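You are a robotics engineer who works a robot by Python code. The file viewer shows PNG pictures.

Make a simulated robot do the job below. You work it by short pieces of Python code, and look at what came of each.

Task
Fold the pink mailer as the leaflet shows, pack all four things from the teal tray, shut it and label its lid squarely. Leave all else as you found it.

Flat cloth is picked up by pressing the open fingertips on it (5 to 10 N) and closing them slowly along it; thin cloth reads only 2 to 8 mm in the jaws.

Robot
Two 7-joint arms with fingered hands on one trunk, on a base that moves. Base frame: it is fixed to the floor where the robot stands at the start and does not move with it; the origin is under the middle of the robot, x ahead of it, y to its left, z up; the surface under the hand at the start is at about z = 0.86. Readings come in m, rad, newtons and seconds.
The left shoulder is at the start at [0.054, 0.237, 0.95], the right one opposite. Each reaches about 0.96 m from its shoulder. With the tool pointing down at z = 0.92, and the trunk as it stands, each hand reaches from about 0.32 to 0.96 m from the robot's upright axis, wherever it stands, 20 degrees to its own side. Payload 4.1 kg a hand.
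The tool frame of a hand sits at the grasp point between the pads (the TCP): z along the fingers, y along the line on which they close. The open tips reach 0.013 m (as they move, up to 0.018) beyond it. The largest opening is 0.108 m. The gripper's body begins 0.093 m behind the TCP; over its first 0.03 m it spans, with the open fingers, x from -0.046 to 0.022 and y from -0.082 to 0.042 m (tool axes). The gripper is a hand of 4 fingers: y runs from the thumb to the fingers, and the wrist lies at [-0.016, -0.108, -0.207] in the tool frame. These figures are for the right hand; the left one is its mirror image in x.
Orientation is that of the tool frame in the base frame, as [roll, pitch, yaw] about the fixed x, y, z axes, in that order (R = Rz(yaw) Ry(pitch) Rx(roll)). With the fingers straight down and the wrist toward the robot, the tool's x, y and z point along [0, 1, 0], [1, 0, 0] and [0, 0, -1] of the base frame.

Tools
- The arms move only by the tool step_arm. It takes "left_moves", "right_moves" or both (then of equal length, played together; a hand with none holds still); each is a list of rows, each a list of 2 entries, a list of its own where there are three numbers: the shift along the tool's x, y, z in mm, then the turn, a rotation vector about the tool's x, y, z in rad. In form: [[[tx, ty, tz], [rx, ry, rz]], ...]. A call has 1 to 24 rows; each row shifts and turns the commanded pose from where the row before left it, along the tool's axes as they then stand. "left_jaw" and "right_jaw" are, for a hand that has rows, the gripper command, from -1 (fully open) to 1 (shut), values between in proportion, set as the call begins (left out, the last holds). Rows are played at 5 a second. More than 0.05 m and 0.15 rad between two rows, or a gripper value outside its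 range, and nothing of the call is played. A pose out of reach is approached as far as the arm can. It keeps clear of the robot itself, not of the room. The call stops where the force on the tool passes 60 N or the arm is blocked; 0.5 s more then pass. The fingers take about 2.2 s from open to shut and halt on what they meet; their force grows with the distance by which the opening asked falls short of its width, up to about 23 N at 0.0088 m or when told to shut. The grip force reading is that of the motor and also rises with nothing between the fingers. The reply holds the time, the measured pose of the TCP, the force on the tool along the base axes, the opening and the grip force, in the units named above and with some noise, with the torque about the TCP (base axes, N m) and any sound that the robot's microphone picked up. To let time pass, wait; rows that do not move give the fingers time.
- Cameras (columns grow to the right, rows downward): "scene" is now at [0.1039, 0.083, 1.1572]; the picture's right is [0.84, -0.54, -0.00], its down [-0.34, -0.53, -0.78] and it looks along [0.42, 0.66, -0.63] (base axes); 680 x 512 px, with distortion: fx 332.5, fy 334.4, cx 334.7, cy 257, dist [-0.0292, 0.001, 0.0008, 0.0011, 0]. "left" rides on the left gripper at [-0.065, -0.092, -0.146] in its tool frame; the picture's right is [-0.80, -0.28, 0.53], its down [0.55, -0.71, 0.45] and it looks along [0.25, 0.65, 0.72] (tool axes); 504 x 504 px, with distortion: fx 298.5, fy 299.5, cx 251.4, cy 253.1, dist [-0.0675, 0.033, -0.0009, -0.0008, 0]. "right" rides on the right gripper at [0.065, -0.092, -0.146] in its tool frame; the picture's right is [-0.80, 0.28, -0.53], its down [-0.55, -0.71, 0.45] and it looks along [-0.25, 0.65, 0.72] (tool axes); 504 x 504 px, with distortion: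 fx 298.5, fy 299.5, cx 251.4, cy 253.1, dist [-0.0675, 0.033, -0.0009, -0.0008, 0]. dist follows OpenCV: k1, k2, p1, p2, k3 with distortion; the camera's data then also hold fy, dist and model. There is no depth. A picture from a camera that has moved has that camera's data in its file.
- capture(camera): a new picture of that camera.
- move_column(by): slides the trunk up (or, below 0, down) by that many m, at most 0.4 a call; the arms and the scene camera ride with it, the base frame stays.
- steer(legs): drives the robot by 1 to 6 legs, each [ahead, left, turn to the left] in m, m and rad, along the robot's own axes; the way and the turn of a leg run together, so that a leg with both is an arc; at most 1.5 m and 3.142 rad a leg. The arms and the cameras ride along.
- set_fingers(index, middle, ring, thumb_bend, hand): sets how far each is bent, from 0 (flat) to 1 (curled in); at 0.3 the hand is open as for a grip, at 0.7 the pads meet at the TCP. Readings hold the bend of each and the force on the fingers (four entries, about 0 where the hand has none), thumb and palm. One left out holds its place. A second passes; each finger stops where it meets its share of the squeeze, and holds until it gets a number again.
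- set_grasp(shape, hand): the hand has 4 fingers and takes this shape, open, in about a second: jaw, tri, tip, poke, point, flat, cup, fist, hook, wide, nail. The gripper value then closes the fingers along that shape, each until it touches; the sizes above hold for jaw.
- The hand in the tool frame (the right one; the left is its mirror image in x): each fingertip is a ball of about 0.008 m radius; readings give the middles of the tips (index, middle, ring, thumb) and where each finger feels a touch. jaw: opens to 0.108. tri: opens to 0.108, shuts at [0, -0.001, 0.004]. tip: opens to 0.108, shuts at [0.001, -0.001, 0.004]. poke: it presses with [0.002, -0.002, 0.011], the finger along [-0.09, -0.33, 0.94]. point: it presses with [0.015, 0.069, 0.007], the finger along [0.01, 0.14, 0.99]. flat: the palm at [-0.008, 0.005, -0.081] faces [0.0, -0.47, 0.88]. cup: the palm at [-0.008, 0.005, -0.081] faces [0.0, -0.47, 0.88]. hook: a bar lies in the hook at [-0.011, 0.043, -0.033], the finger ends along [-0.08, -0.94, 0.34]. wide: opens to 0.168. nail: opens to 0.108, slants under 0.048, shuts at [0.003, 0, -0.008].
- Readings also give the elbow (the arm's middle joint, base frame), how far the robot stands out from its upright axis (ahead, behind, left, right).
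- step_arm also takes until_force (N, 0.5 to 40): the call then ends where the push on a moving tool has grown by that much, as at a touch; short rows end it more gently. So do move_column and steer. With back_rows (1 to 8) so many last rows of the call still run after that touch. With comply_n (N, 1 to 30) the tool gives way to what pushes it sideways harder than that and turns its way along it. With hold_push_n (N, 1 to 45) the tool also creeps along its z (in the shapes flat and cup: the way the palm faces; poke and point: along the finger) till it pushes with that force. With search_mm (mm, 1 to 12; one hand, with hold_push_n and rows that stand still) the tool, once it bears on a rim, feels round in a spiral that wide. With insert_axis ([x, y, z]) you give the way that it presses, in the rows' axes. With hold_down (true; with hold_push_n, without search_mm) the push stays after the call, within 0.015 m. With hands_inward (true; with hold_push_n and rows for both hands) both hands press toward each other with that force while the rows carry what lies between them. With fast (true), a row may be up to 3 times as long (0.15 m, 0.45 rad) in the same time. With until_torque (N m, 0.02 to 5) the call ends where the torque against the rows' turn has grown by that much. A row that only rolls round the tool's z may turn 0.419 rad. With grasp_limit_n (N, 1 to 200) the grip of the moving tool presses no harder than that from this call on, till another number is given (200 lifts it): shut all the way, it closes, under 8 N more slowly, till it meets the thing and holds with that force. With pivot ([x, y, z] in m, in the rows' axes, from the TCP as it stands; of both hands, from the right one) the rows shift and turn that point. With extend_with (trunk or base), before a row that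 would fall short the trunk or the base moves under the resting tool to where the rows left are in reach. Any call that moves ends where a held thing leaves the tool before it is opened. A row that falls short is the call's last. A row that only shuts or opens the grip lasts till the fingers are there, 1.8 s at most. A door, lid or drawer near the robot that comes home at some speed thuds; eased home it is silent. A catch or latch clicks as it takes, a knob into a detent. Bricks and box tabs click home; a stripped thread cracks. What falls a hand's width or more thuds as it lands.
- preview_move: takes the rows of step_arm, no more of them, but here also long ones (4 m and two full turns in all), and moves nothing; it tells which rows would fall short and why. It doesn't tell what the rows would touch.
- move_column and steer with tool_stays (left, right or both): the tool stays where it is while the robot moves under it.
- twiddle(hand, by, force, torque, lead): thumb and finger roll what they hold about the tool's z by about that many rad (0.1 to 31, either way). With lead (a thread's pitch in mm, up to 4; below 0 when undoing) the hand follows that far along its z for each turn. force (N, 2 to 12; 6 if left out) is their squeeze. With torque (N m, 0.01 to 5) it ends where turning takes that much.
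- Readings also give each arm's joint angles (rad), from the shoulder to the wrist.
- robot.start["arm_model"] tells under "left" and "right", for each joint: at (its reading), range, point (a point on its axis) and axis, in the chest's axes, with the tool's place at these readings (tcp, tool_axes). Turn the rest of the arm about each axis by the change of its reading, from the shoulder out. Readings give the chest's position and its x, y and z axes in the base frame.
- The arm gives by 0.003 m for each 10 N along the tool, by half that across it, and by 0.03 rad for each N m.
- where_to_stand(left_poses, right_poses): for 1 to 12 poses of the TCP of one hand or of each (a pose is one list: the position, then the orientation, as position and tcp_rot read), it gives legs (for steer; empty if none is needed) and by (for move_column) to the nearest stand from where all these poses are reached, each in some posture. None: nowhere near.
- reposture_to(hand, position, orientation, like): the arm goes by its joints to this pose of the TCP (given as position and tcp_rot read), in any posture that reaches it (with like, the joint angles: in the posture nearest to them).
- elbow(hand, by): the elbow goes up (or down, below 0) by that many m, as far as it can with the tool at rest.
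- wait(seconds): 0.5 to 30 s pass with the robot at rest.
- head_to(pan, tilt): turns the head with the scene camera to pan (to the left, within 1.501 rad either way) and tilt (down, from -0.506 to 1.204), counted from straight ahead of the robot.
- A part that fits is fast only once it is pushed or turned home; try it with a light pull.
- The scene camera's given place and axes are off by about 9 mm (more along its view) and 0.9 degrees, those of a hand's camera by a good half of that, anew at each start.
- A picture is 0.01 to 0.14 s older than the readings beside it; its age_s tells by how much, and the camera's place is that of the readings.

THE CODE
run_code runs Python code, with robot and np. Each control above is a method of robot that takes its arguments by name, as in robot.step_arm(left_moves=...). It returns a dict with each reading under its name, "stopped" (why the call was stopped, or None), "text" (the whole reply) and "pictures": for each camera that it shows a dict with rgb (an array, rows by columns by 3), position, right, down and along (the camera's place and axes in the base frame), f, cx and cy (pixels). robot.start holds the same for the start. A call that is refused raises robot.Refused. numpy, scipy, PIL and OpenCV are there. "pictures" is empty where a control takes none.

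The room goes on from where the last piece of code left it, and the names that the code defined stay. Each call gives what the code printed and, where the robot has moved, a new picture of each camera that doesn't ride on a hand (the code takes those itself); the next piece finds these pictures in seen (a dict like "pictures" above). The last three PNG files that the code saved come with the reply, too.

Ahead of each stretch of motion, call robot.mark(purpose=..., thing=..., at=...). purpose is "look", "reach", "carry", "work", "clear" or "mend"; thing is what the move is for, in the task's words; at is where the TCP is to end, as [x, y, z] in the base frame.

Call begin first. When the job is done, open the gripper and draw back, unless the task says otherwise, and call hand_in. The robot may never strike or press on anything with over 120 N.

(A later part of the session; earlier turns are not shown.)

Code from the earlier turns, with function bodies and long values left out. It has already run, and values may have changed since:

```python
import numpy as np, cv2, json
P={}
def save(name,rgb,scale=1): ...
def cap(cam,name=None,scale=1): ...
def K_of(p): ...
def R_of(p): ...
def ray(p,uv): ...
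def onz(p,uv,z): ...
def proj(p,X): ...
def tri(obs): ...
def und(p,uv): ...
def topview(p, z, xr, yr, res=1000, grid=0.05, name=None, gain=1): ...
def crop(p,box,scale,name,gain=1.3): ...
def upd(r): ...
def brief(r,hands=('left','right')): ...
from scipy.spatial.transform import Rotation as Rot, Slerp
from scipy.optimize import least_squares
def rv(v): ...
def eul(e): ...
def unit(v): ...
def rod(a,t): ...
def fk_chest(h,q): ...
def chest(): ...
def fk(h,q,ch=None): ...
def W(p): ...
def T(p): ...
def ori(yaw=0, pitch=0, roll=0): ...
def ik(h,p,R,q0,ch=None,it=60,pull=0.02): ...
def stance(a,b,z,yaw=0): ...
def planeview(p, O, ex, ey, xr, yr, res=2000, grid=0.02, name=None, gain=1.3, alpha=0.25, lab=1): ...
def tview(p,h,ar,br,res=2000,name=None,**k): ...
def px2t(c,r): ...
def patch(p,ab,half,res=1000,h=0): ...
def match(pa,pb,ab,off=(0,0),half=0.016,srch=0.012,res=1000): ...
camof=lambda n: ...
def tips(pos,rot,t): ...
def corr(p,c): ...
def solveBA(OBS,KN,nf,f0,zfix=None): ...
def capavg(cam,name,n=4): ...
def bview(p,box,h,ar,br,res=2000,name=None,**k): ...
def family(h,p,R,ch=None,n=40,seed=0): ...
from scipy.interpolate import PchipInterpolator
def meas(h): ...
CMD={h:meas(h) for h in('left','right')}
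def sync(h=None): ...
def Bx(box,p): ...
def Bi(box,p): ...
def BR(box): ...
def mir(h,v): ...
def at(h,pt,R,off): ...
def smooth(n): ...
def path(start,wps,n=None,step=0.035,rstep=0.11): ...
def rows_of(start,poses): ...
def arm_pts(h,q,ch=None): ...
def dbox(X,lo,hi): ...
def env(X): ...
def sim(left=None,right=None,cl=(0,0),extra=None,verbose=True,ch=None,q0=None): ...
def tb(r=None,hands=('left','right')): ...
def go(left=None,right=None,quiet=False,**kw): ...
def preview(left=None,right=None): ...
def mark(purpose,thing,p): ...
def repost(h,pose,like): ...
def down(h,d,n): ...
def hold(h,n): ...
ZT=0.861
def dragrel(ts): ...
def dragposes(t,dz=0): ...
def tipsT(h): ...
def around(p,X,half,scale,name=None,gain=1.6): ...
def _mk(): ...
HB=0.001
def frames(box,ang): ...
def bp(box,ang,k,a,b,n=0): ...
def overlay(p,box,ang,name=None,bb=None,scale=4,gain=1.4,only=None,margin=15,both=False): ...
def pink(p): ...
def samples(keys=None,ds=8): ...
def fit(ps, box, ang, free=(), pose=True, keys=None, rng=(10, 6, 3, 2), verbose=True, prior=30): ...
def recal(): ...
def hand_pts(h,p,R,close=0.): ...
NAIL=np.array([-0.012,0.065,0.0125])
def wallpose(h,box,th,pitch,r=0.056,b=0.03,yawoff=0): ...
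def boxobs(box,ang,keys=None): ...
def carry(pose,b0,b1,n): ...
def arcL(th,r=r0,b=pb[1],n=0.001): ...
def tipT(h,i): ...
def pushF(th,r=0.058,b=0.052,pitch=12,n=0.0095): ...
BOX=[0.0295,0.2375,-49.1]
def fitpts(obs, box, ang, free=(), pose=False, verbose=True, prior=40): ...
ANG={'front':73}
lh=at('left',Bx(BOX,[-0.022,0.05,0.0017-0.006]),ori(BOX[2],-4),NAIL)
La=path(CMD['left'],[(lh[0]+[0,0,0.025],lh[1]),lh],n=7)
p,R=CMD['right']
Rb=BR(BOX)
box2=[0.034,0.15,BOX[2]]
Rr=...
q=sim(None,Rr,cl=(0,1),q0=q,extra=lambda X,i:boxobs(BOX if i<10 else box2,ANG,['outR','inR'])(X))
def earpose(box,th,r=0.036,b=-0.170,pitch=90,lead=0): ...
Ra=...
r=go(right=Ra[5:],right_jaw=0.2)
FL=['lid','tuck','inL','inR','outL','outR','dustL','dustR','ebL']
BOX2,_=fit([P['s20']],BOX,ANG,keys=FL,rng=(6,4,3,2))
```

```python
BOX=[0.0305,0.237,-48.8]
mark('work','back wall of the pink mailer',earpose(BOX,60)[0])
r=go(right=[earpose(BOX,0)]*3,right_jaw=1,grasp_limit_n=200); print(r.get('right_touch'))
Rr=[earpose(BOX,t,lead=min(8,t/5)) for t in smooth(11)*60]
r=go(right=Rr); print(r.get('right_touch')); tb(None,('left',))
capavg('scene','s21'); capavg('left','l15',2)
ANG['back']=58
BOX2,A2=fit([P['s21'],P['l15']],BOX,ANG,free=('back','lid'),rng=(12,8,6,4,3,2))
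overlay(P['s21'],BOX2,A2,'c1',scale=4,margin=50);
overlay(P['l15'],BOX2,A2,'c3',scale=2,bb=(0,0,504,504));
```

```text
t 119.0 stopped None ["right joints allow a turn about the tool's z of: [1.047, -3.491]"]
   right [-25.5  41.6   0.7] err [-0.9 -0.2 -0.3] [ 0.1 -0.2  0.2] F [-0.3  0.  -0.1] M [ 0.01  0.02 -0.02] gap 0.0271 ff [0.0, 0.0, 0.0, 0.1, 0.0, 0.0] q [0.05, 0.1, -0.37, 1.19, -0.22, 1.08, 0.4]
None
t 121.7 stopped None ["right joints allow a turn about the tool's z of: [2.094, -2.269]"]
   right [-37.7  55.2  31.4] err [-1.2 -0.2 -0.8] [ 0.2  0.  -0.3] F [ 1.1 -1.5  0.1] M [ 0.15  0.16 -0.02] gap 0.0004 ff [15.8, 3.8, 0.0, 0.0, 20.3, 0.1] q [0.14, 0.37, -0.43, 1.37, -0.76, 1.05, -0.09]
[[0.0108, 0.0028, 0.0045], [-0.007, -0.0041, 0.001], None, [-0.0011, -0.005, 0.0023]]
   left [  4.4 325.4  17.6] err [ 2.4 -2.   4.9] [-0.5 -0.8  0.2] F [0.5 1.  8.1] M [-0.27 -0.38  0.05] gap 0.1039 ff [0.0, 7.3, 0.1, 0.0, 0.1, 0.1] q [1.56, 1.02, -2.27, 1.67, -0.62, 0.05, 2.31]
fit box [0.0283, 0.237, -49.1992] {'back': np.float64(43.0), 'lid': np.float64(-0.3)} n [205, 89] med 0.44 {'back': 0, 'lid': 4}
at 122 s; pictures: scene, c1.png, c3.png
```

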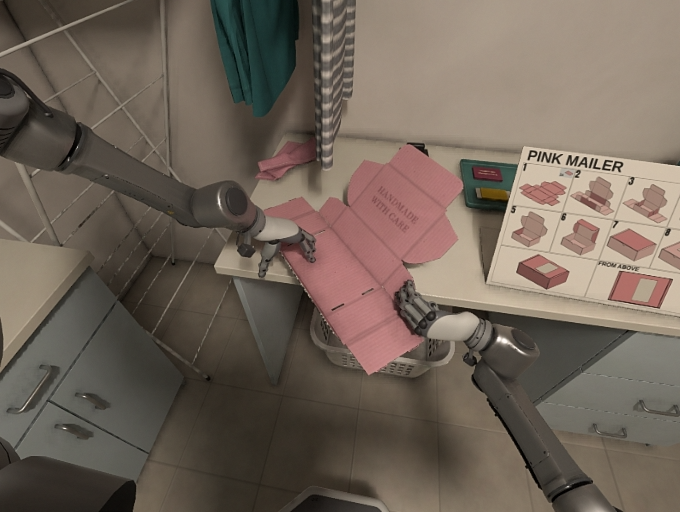

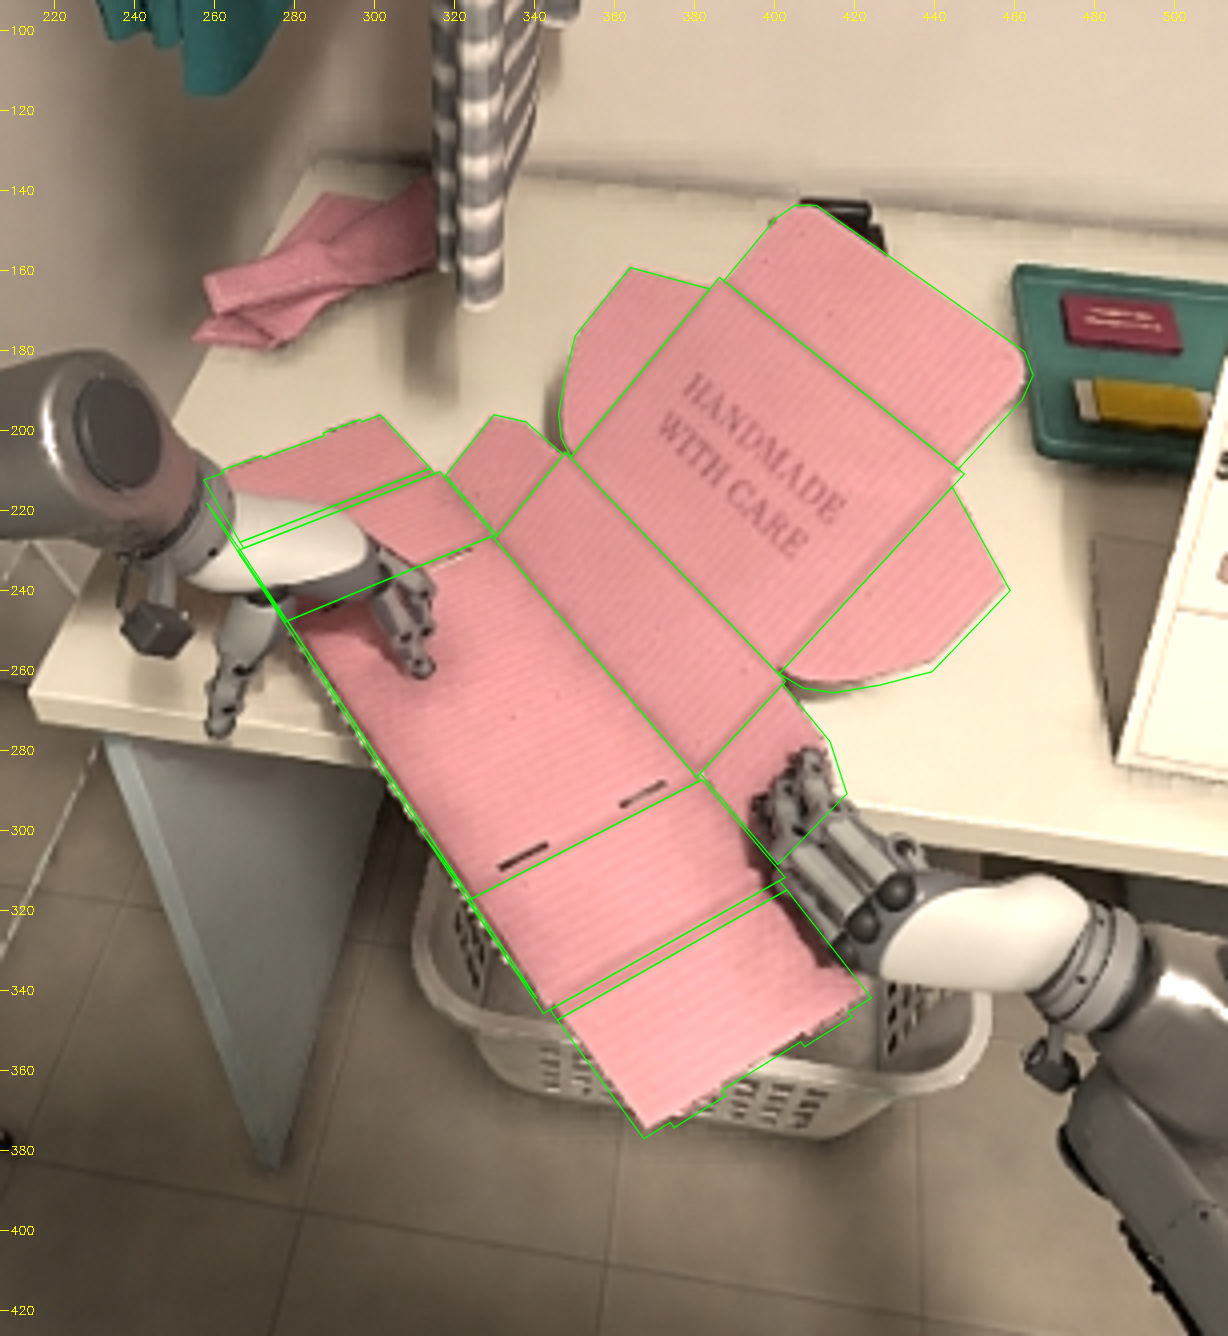

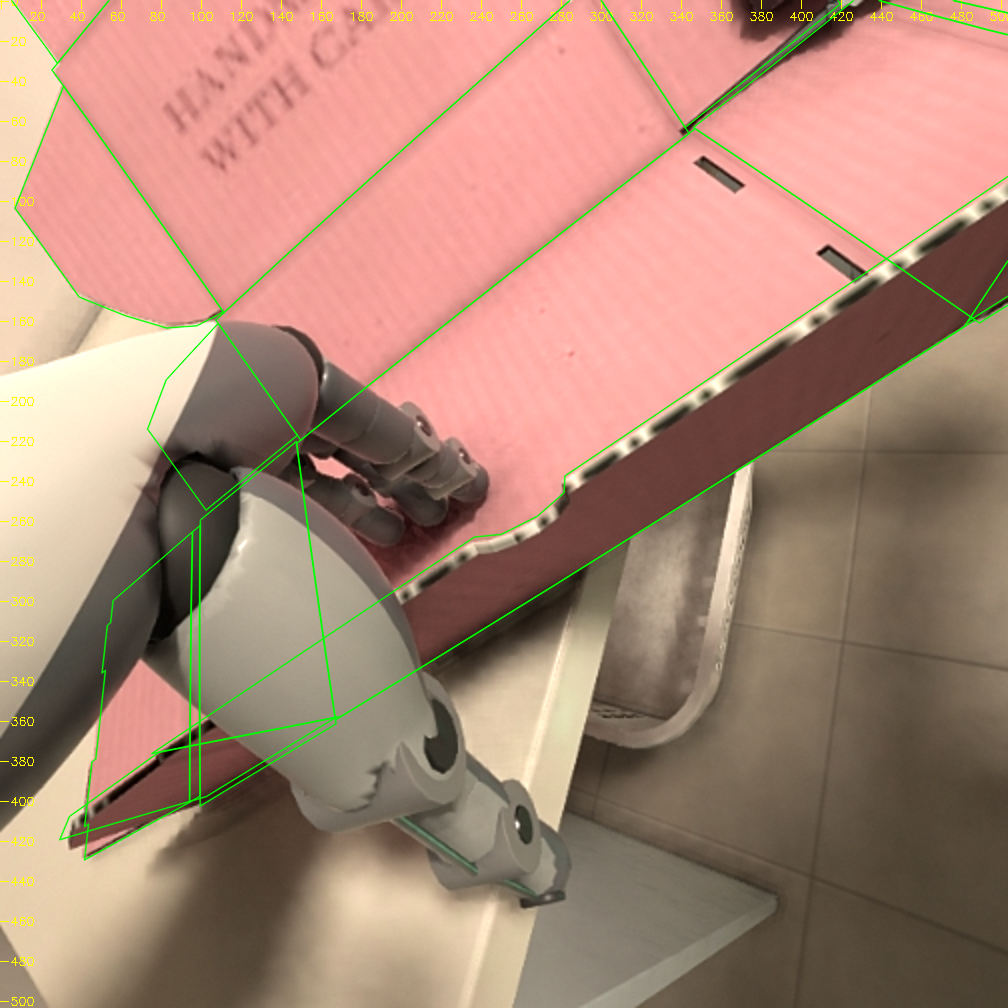

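```python
BOX=[0.030,0.237,-49.0]
Rr=[earpose(BOX,t,lead=8+(t-60)*0.3) for t in 60+smooth(4)*18]
r=go(right=Rr,quiet=True)
d=np.array([0.004,-0.085,0])
def shift(h,d,n): p,R=CMD[h]; return [(p+np.array(d)*t,R) for t in smooth(n)]
mark('carry','pink mailer',CMD['right'][0]+d)
r=go(shift('left',d,9),shift('right',d,9)); print(r.get('right_touch'))
capavg('scene','s22'); capavg('left','l16',2)
BOX2,A2=fit([P['s22']],[BOX[0]+d[0],BOX[1]+d[1],BOX[2]],{'front':73,'back':65},free=('back','lid'),rng=(16,12,8,6,4,3,2))
overlay(P['s22'],BOX2,A2,'c1',scale=4,margin=50);
overlay(P['l16'],BOX2,A2,'c3',scale=2,bb=(0,0,504,504));
```

```text
t 125.3 stopped None ["left joints allow a turn about the tool's z of: [6.283, -0.175]", "right joints allow a turn about the tool's z of: [2.967, -2.094]"]
   left [  8.2 240.3  18.8] err [ 2.2 -2.1  6.1] [-0.8 -1.   0.2] F [ 0.  0. 11.] M [-0.44 -0.53  0.01] gap 0.1043 ff [0.0, 10.9, 0.0, 0.1, 0.0, 0.0] q [1.67, 0.81, -2.38, 1.68, -0.51, -0.08, 2.4]
   right [-39.9 -20.8  35. ] err [ 0.6  0.6 -1.2] [ 0.2  0.2 -0.1] F [ 1.5  2.  -2.4] M [0.13 0.16 0.04] gap 0.0003 ff [16.0, 3.4, 0.0, 0.0, 19.8, 0.1] q [0.13, 0.57, -0.39, 1.45, -0.89, 1.06, -0.23]
[[0.0103, 0.0041, 0.0048], [-0.0066, -0.0041, 0.0016], None, [-0.0024, -0.0049, 0.0033]]
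fit box [0.0337, 0.1546, -48.9347] {'back': np.float64(58.5), 'lid': np.float64(6.5)} n [146] med 0.49 {'back': 0, 'lid': 3}
at 125 s; pictures: scene, c1.png, c3.png
```

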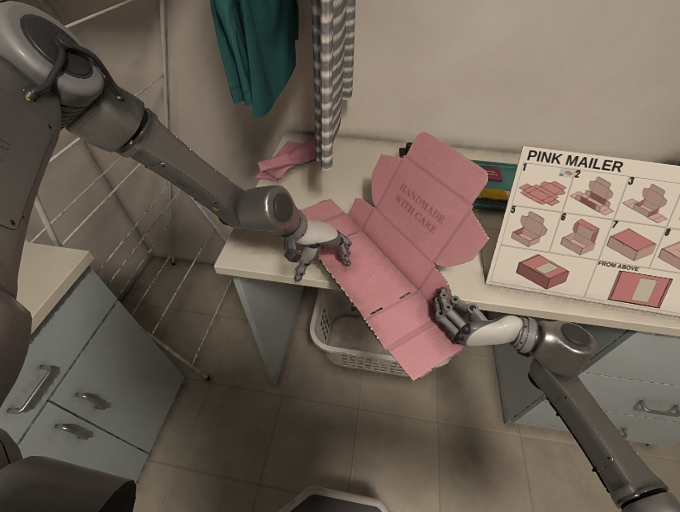

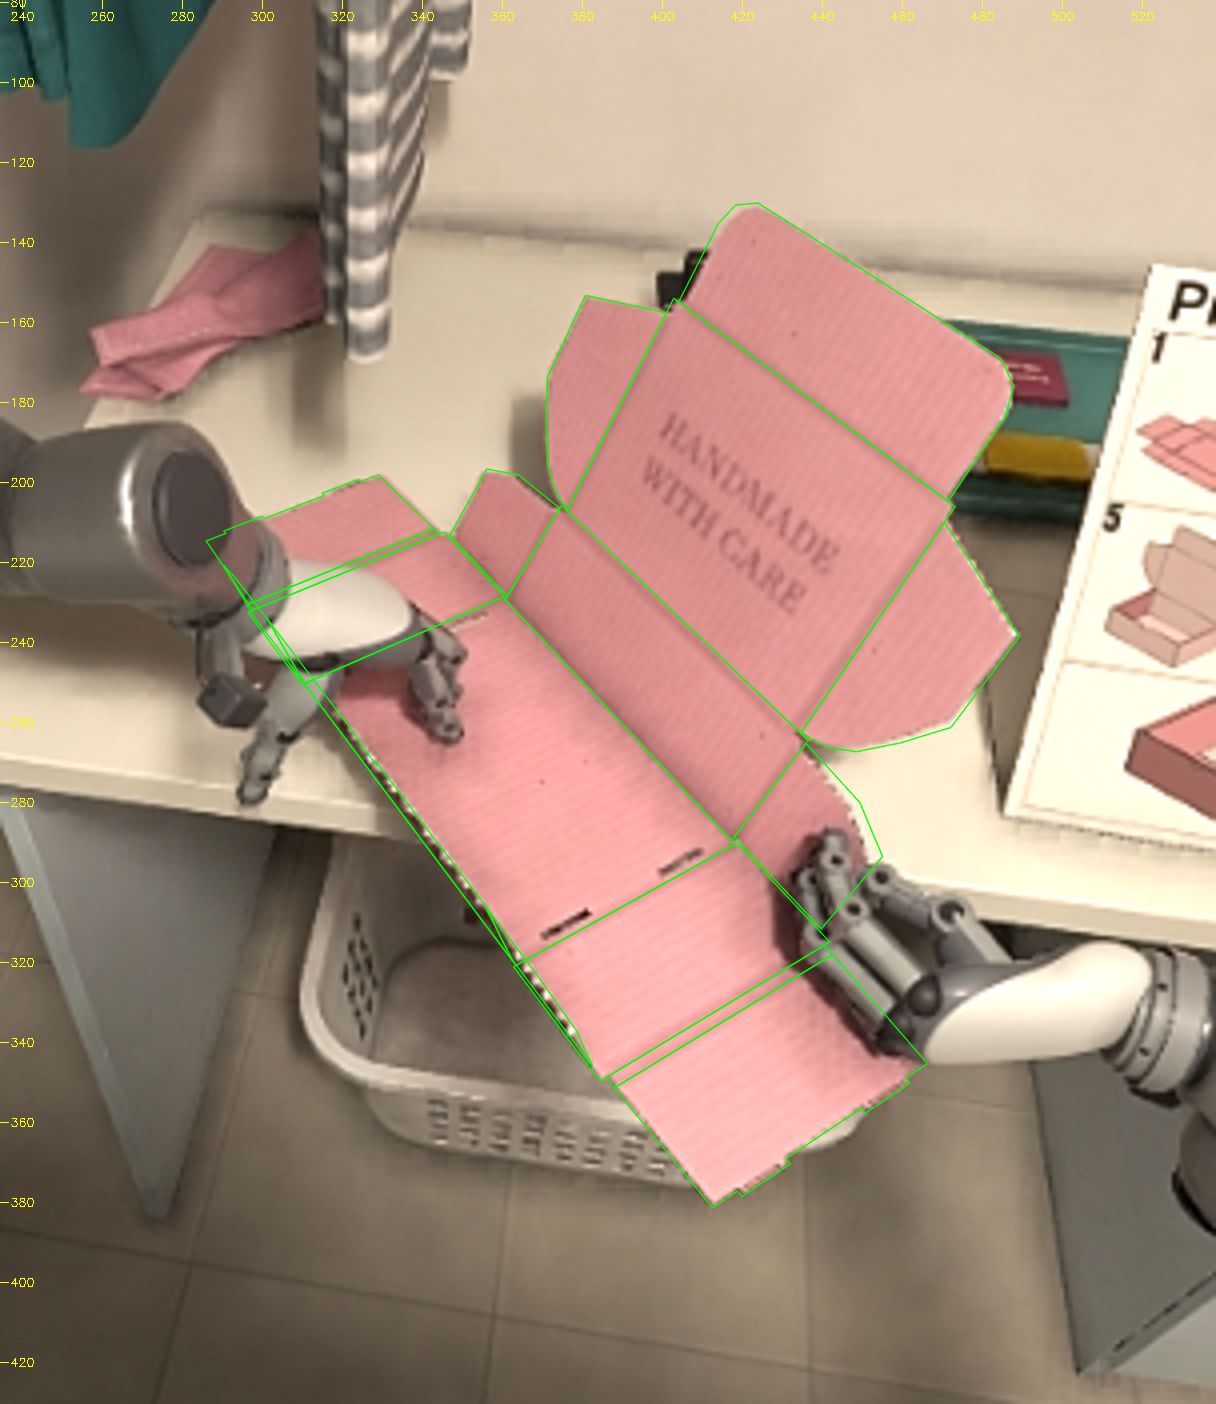

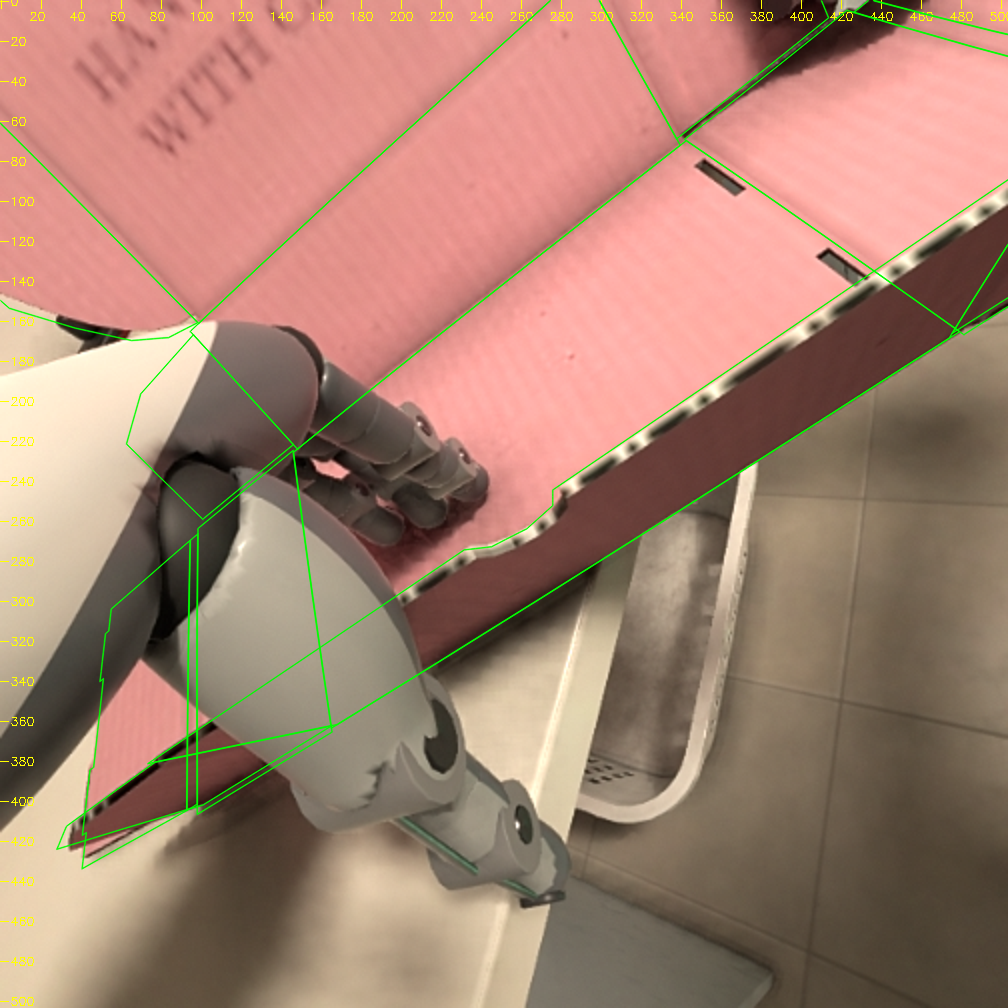

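```python
BOX=[0.0345,0.1535,-49.0]
mark('work','back wall of the pink mailer',earpose(BOX,104)[0])
Rr=[earpose(BOX,t,lead=13.4+(t-78)*0.18) for t in 78+smooth(6)*26]
q=sim(None,Rr,cl=(0,1),extra=boxobs(BOX,{},['outR','inR']))
r=go(right=Rr); print(r.get('right_touch'))
capavg('scene','s23',2)
BOX2,A2=fit([P['s23']],BOX,{'front':73,'back':92},free=('back',),rng=(16,12,8,6,4,3,2))
overlay(P['s23'],BOX2,A2,'c1',scale=4,margin=50);
```

```text
n 6 joint margin {'right': (np.float64(0.85), 5)} {'right': [0.14, 0.69, -0.46, 1.66, -1.24, 0.84, -0.3]}
   r:table 33@0 index | r:outR 4@5 index | r:inR -1@5 palm
t 127.0 stopped None ["right joints allow a turn about the tool's z of: [3.316, -1.396]"]
   right [-51.4  -8.8  35. ] err [-0.8 -1.2 -0.9] [ 0.2 -0.  -0.2] F [-0.1  0.2 -2.3] M [0.2  0.19 0.07] gap 0.0003 ff [19.6, 2.9, 0.0, 0.1, 21.9, 0.0] q [0.12, 0.69, -0.45, 1.66, -1.24, 0.85, -0.31]
[[0.0108, 0.0033, 0.0053], [-0.0084, -0.0049, 0.0008], None, [-0.001, -0.0053, 0.0025]]
fit box [0.0357, 0.1539, -49.0948] {'back': np.float64(97.6)} n [158] med 0.33 {'back': 0}
at 127 s; pictures: scene, c1.png
```

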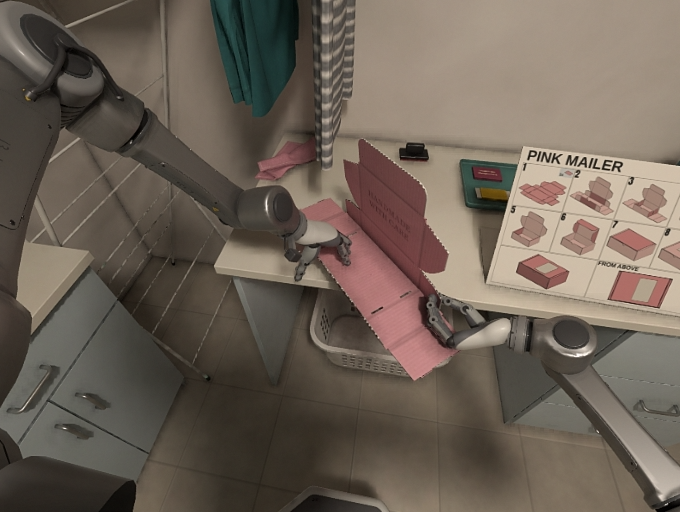

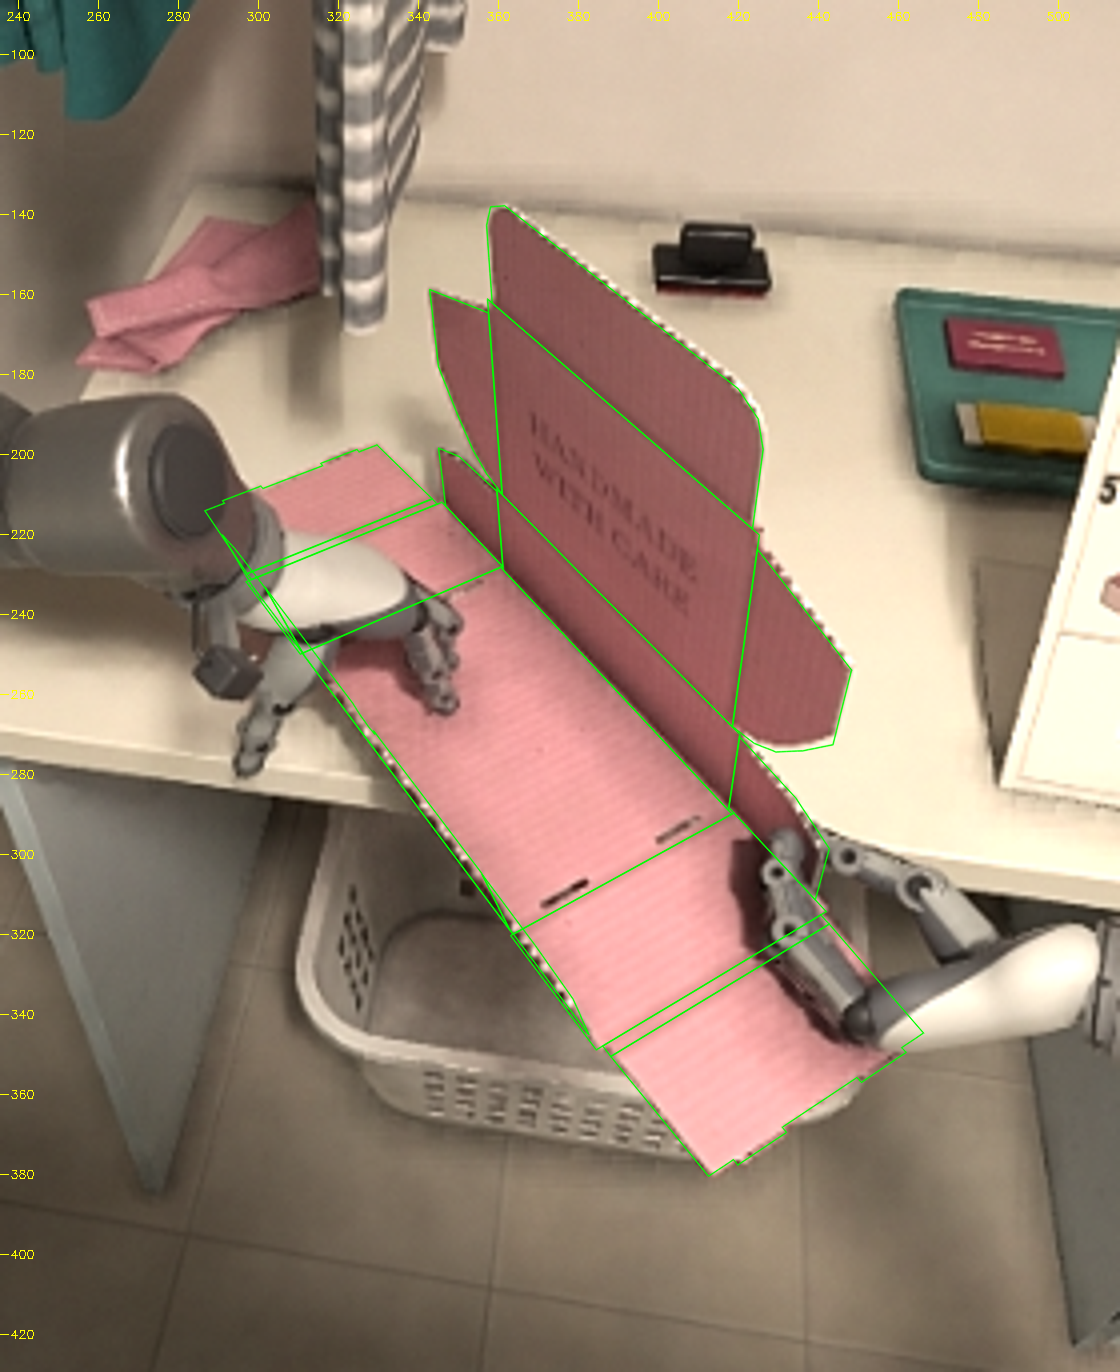

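```python
BOX=[0.0355,0.1538,-49.1]
Rr=[earpose(BOX,104-56*t,lead=18*(1-t)) for t in smooth(10)]
r=go(right=Rr); print(r.get('right_touch'))
capavg('scene','s24',2)
BOX2,A2=fit([P['s24']],BOX,{'front':73,'back':48},free=('back',),rng=(16,12,8,6,4,3,2))
overlay(P['s24'],BOX2,A2,'c1',scale=4,margin=50);
```

```text
Traceback (most recent call last):
  File "code59", line 4, in <module>
    r=go(right=Rr); print(r.get('right_touch'))
  File "code19", line 101, in go
    r=robot.step_arm(**{h+'_moves':rows_of(CMD[h],S[h][a:b]) for h in S},**kw); upd(r)
Refused: row 4 steps farther than a row can; nothing moved
at 127 s; pictures: scene
```

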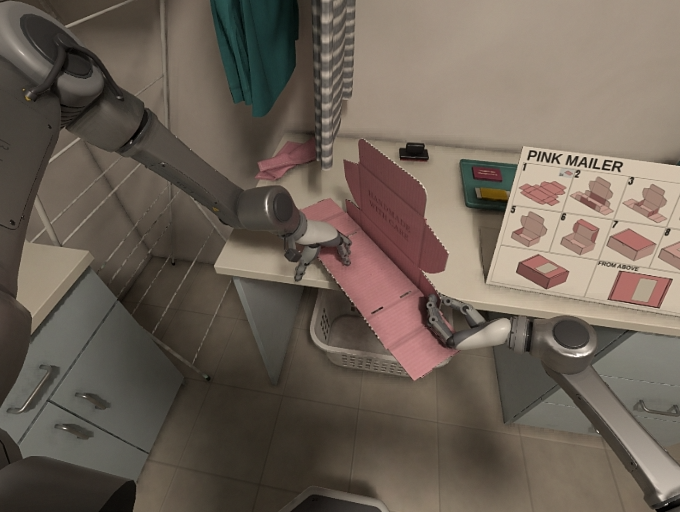

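```python
def dense(start,poses,ms=0.048,mr=0.145):
    # spread the poses so that no row is too long
    for n in range(len(poses),len(poses)*3+3):
        if n==len(poses): out=list(poses)
        else:
            ws=[start]+list(poses); s=np.linspace(0,1,len(ws)); f=PchipInterpolator(s,np.array([w[0] for w in ws])); g=Slerp(s,Rot.from_matrix([w[1] for w in ws]))
            out=[(f(x),g(x).as_matrix()) for x in np.arange(1,n+1)/n]
        rw=rows_of(start,out)
        if max(np.linalg.norm(a[0]) for a in rw)<=ms*1000 and max(np.linalg.norm(a[1]) for a in rw)<=mr: return out
    raise ValueError('too long')
r=go(right=dense(CMD['right'],Rr)); print(r.get('right_touch'))
capavg('scene','s24',2)
BOX2,A2=fit([P['s24']],BOX,{'front':73,'back':48},free=('back',),rng=(16,12,8,6,4,3,2))
overlay(P['s24'],BOX2,A2,'c1',scale=4,margin=50);
```

```text
t 129.9 stopped None ["right joints allow a turn about the tool's z of: [2.269, -2.793]"]
   right [-28.2 -34.1  26.6] err [ 0.3 -2.1 -1.2] [-0.  -0.2 -0.2] F [ 1.  -2.3  1.1] M [-0.04  0.01 -0.01] gap 0.0003 ff [11.3, 6.5, 1.9, 0.1, 20.3, 0.0] q [0.13, 0.42, -0.38, 1.24, -0.48, 1.22, 0.04]
[[0.0088, -0.0008, 0.004], [-0.0083, -0.0041, 0.0023], [-0.0271, -0.0061, -0.0012], [-0.0006, -0.0064, 0.0025]]
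fit box [0.0351, 0.1532, -48.7031] {'back': np.float64(38.7)} n [159] med 0.48 {'back': 0}
at 130 s; pictures: scene, c1.png
```

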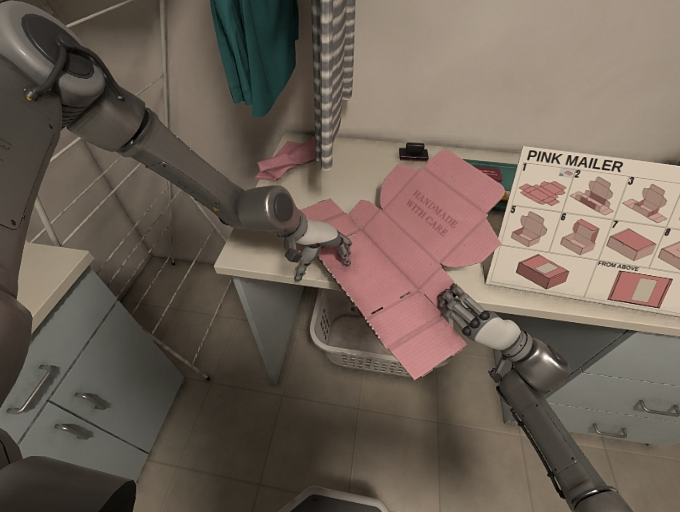

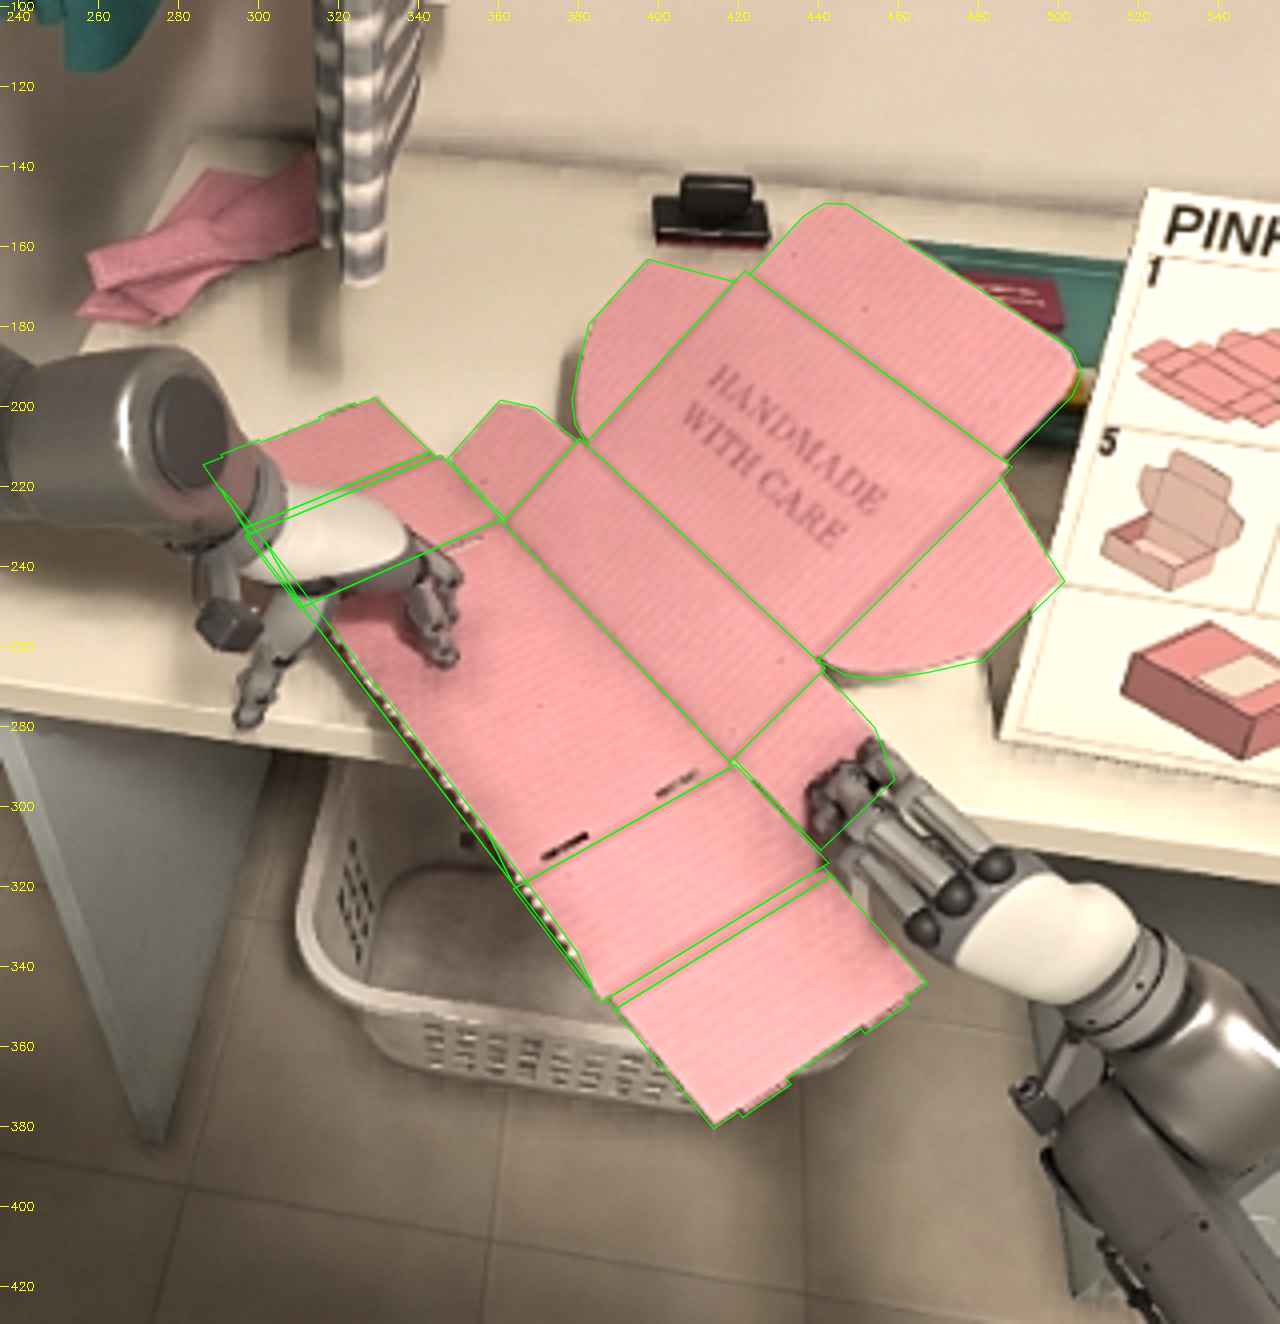

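```python
BOX=[0.0352,0.1535,-48.9]; ANG={'front':73,'back':39}
dp=lambda th,lead,r=0.060,b=-0.109: earpose(BOX,th,r=r,b=b,lead=lead)
Ra=[earpose(BOX,44,lead=3)]*2+path(earpose(BOX,44,lead=3),[dp(41,6)],n=7)
lh=at('left',Bx(BOX,[-0.052,0.042,0.0017-0.006]),ori(BOX[2],-4),NAIL)
p,R=CMD['left']
La=path(CMD['left'],[(p+[0,0,0.012],R)],n=2); La+=path(La[-1],[(lh[0]+[0,0,0.012],lh[1])],n=4); La+=path(La[-1],[lh],n=3)
q=sim(La,Ra,cl=(0,0.8),extra=boxobs(BOX,ANG,['front','dustR','lid','outR','inR']))
ths=41+smooth(15)*(137-41)
Rr=[dp(t,6+(t-41)*0.1) for t in ths]
q=sim([lh],Rr,cl=(0,1),q0=q,extra=lambda X,i:boxobs(BOX,{'front':73,'back':ths[i]},['dustR','tuck','lid','outR','inR','base'])(X))
```

```text
n 9 joint margin {'left': (np.float64(0.14), 5), 'right': (np.float64(0.78), 0)} {'left': [1.66, 0.87, -2.41, 1.78, -0.39, -0.12, 2.24], 'right': [0.29, 0.38, -0.43, 1.09, -0.43, 1.2, 0.04]}
   l:table -4@8 middle | l:front 10@8 index | r:table -2@8 wrist | r:dustR 10@8 thumb | r:lid 10@8 thumb | r:outR 22@0 index | r:inR 17@0 palm
  n 15 joint margin {'left': (np.float64(0.16), 0), 'right': (np.float64(0.71), 14)} {'left': [1.63, 0.89, -2.38, 1.82, -0.17, -0.16, 1.98], 'right': [0.44, 0.82, -0.8, 1.8, -1.9, 0.54, 0.14]}
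   l:table -4@0 middle | l:tuck 9@14 wrist | l:lid 20@14 palm | l:base -6@0 index | r:table -3@0 wrist | r:dustR 1@0 middle | r:lid 1@0 middle | r:outR -3@14 index | r:inR -2@14 index | r:base 10@14 index
at 130 s; pictures: none, as the robot has not moved
```

```python
_env=env
def env(X):
    o=_env(X); Y=X.copy(); Y[:,0]-= (0.007-0.021*X[:,1]); o['table']=dbox(Y,(-0.012,-1.1,-0.032),(0.64,0.508,0)); return o
Ra=[earpose(BOX,44,lead=4)]*2+path(earpose(BOX,44,lead=4),[dp(42,12)],n=7)
mark('reach','back wall of the pink mailer',Ra[-1][0])
r=go(La,Ra,right_jaw=0.55)
capavg('scene','s25',2)
BOX2,A2=fit([P['s25']],BOX,ANG,free=('back',),rng=(8,6,4,3,2))
print(np.round([Bi(BOX2,t)*1000 for t in tipsT('right')]))
overlay(P['s25'],BOX2,A2,'c1',scale=4,margin=50);
```

```text
t 132.2 stopped None ["left joints allow a turn about the tool's z of: [6.283, -2.269]", "right joints allow a turn about the tool's z of: [2.094, -2.793]"]
   left [-16.9 258.9  17.3] err [ 1.6 -1.7  4.6] [-0.4 -0.8 -0.1] F [-0.2  1.4  9.1] M [-0.32 -0.43 -0.01] gap 0.1031 ff [0.0, 8.4, 0.0, 0.0, 0.0, 0.0] q [1.68, 0.86, -2.42, 1.77, -0.52, -0.12, 2.38]
   right [30.6 -8.3 41.5] err [-0.8 -0.4  0.4] [ 0.2 -0.2 -0.2] F [ 0.2 -0.9  0. ] M [0.02 0.   0.01] gap 0.0248 ff [0.0, 0.0, 0.0, 0.0, 0.1, 0.0] q [0.29, 0.4, -0.41, 1.11, -0.51, 1.2, -0.0]
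fit box [0.0362, 0.1544, -48.1643] {'back': np.float64(35.1)} n [174] med 0.46 {'back': 0}
[[  96. -108.   46.]
 [ 108. -108.   61.]
 [ 118. -114.   76.]
 [ 134. -110.   31.]]
at 132 s; pictures: scene, c1.png
```

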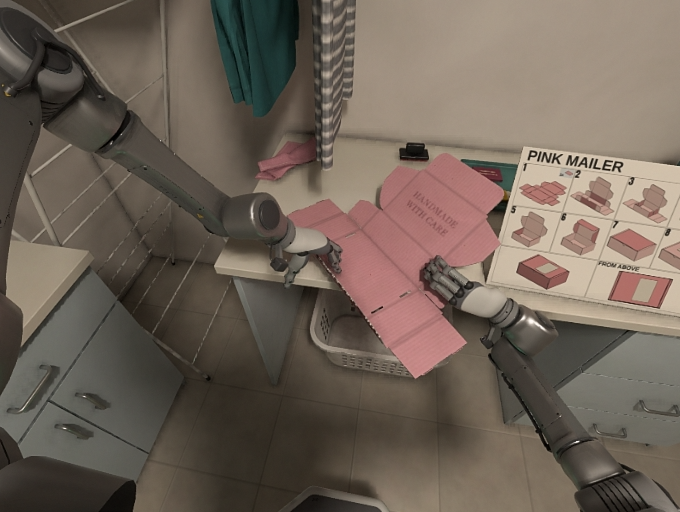

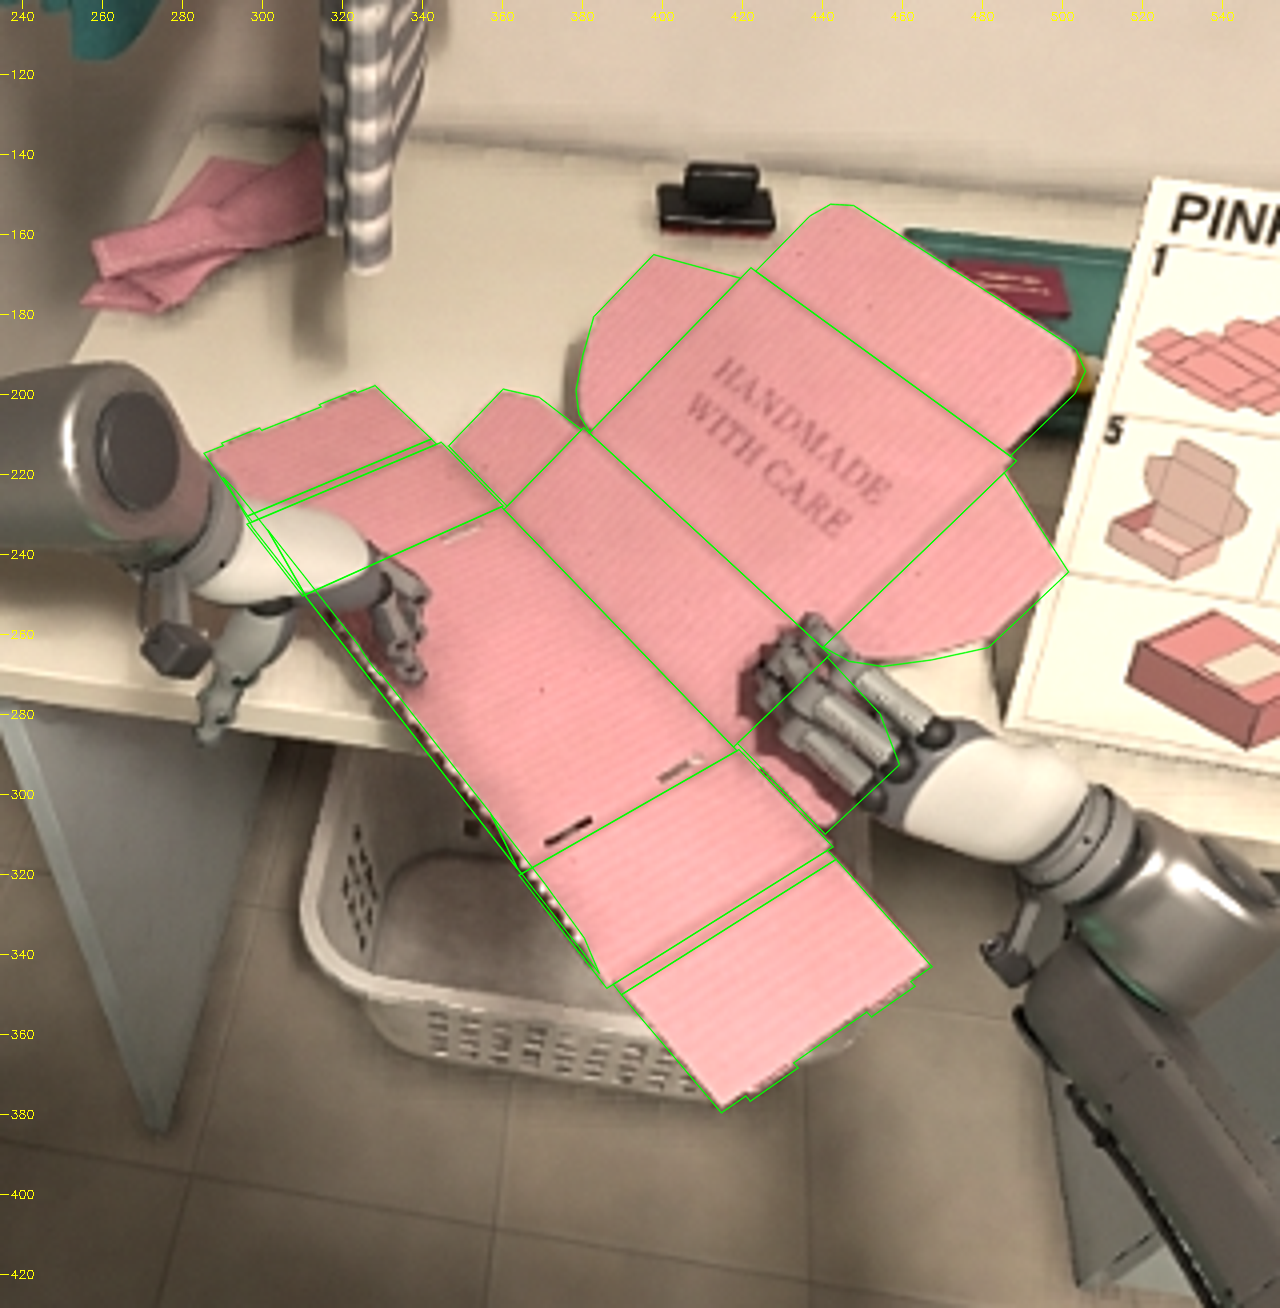

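```python
BOX=[0.0358,0.154,-48.5]
dp=lambda th,lead,r=0.058,b=-0.106: earpose(BOX,th,r=r,b=b,lead=lead)
ths=40+smooth(16)*(138-40)
Rr=[dp(t,8+(t-40)*0.11) for t in ths]
mark('work','back wall of the pink mailer',Rr[-1][0])
r=go(right=[dp(40,9)]*4,right_jaw=1,quiet=True)
r=go(right=dense(CMD['right'],Rr)); print(r.get('right_touch')); tb(None,('left',))
capavg('scene','s26',2); capavg('left','l17',2)
BOX2,A2=fit([P['s26']],BOX,{'front':73,'back':134},free=('back','lid'),rng=(10,8,6,4,3,2))
overlay(P['s26'],BOX2,A2,'c1',scale=4,margin=50);
overlay(P['l17'],BOX2,A2,'c3',scale=2,bb=(0,0,504,504));
```

```text
t 137.4 stopped None ["right joints allow a turn about the tool's z of: [3.665, -0.698]"]
   right [-23.2  58.9  41.9] err [-0.4 -1.3  2.1] [ 0.3  0.1 -0.4] F [-0.6 -6.2  1.3] M [ 0.15  0.18 -0.05] gap 0.0 ff [18.0, 5.5, 0.0, 0.0, 26.4, 0.0] q [0.38, 0.76, -0.71, 1.82, -1.99, 0.62, 0.1]
[[0.0105, -0.0007, 0.0041], [-0.0088, -0.0068, 0.0037], None, [-0.0007, -0.0066, 0.0027]]
   left [-16.8 257.4  18.2] err [ 1.6 -3.2  5.5] [-0.6 -1.1  0. ] F [-0.8  2.5 10. ] M [-0.35 -0.49  0.12] gap 0.1042 ff [0.0, 10.0, 0.0, 0.0, 0.1, 0.0] q [1.68, 0.86, -2.41, 1.77, -0.52, -0.13, 2.38]
fit box [0.0388, 0.1495, -49.723] {'back': np.float64(121.2), 'lid': np.float64(18.2)} n [220] med 0.52 {'back': 30, 'lid': 32}
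at 137 s; pictures: scene, c1.png, c3.png
```

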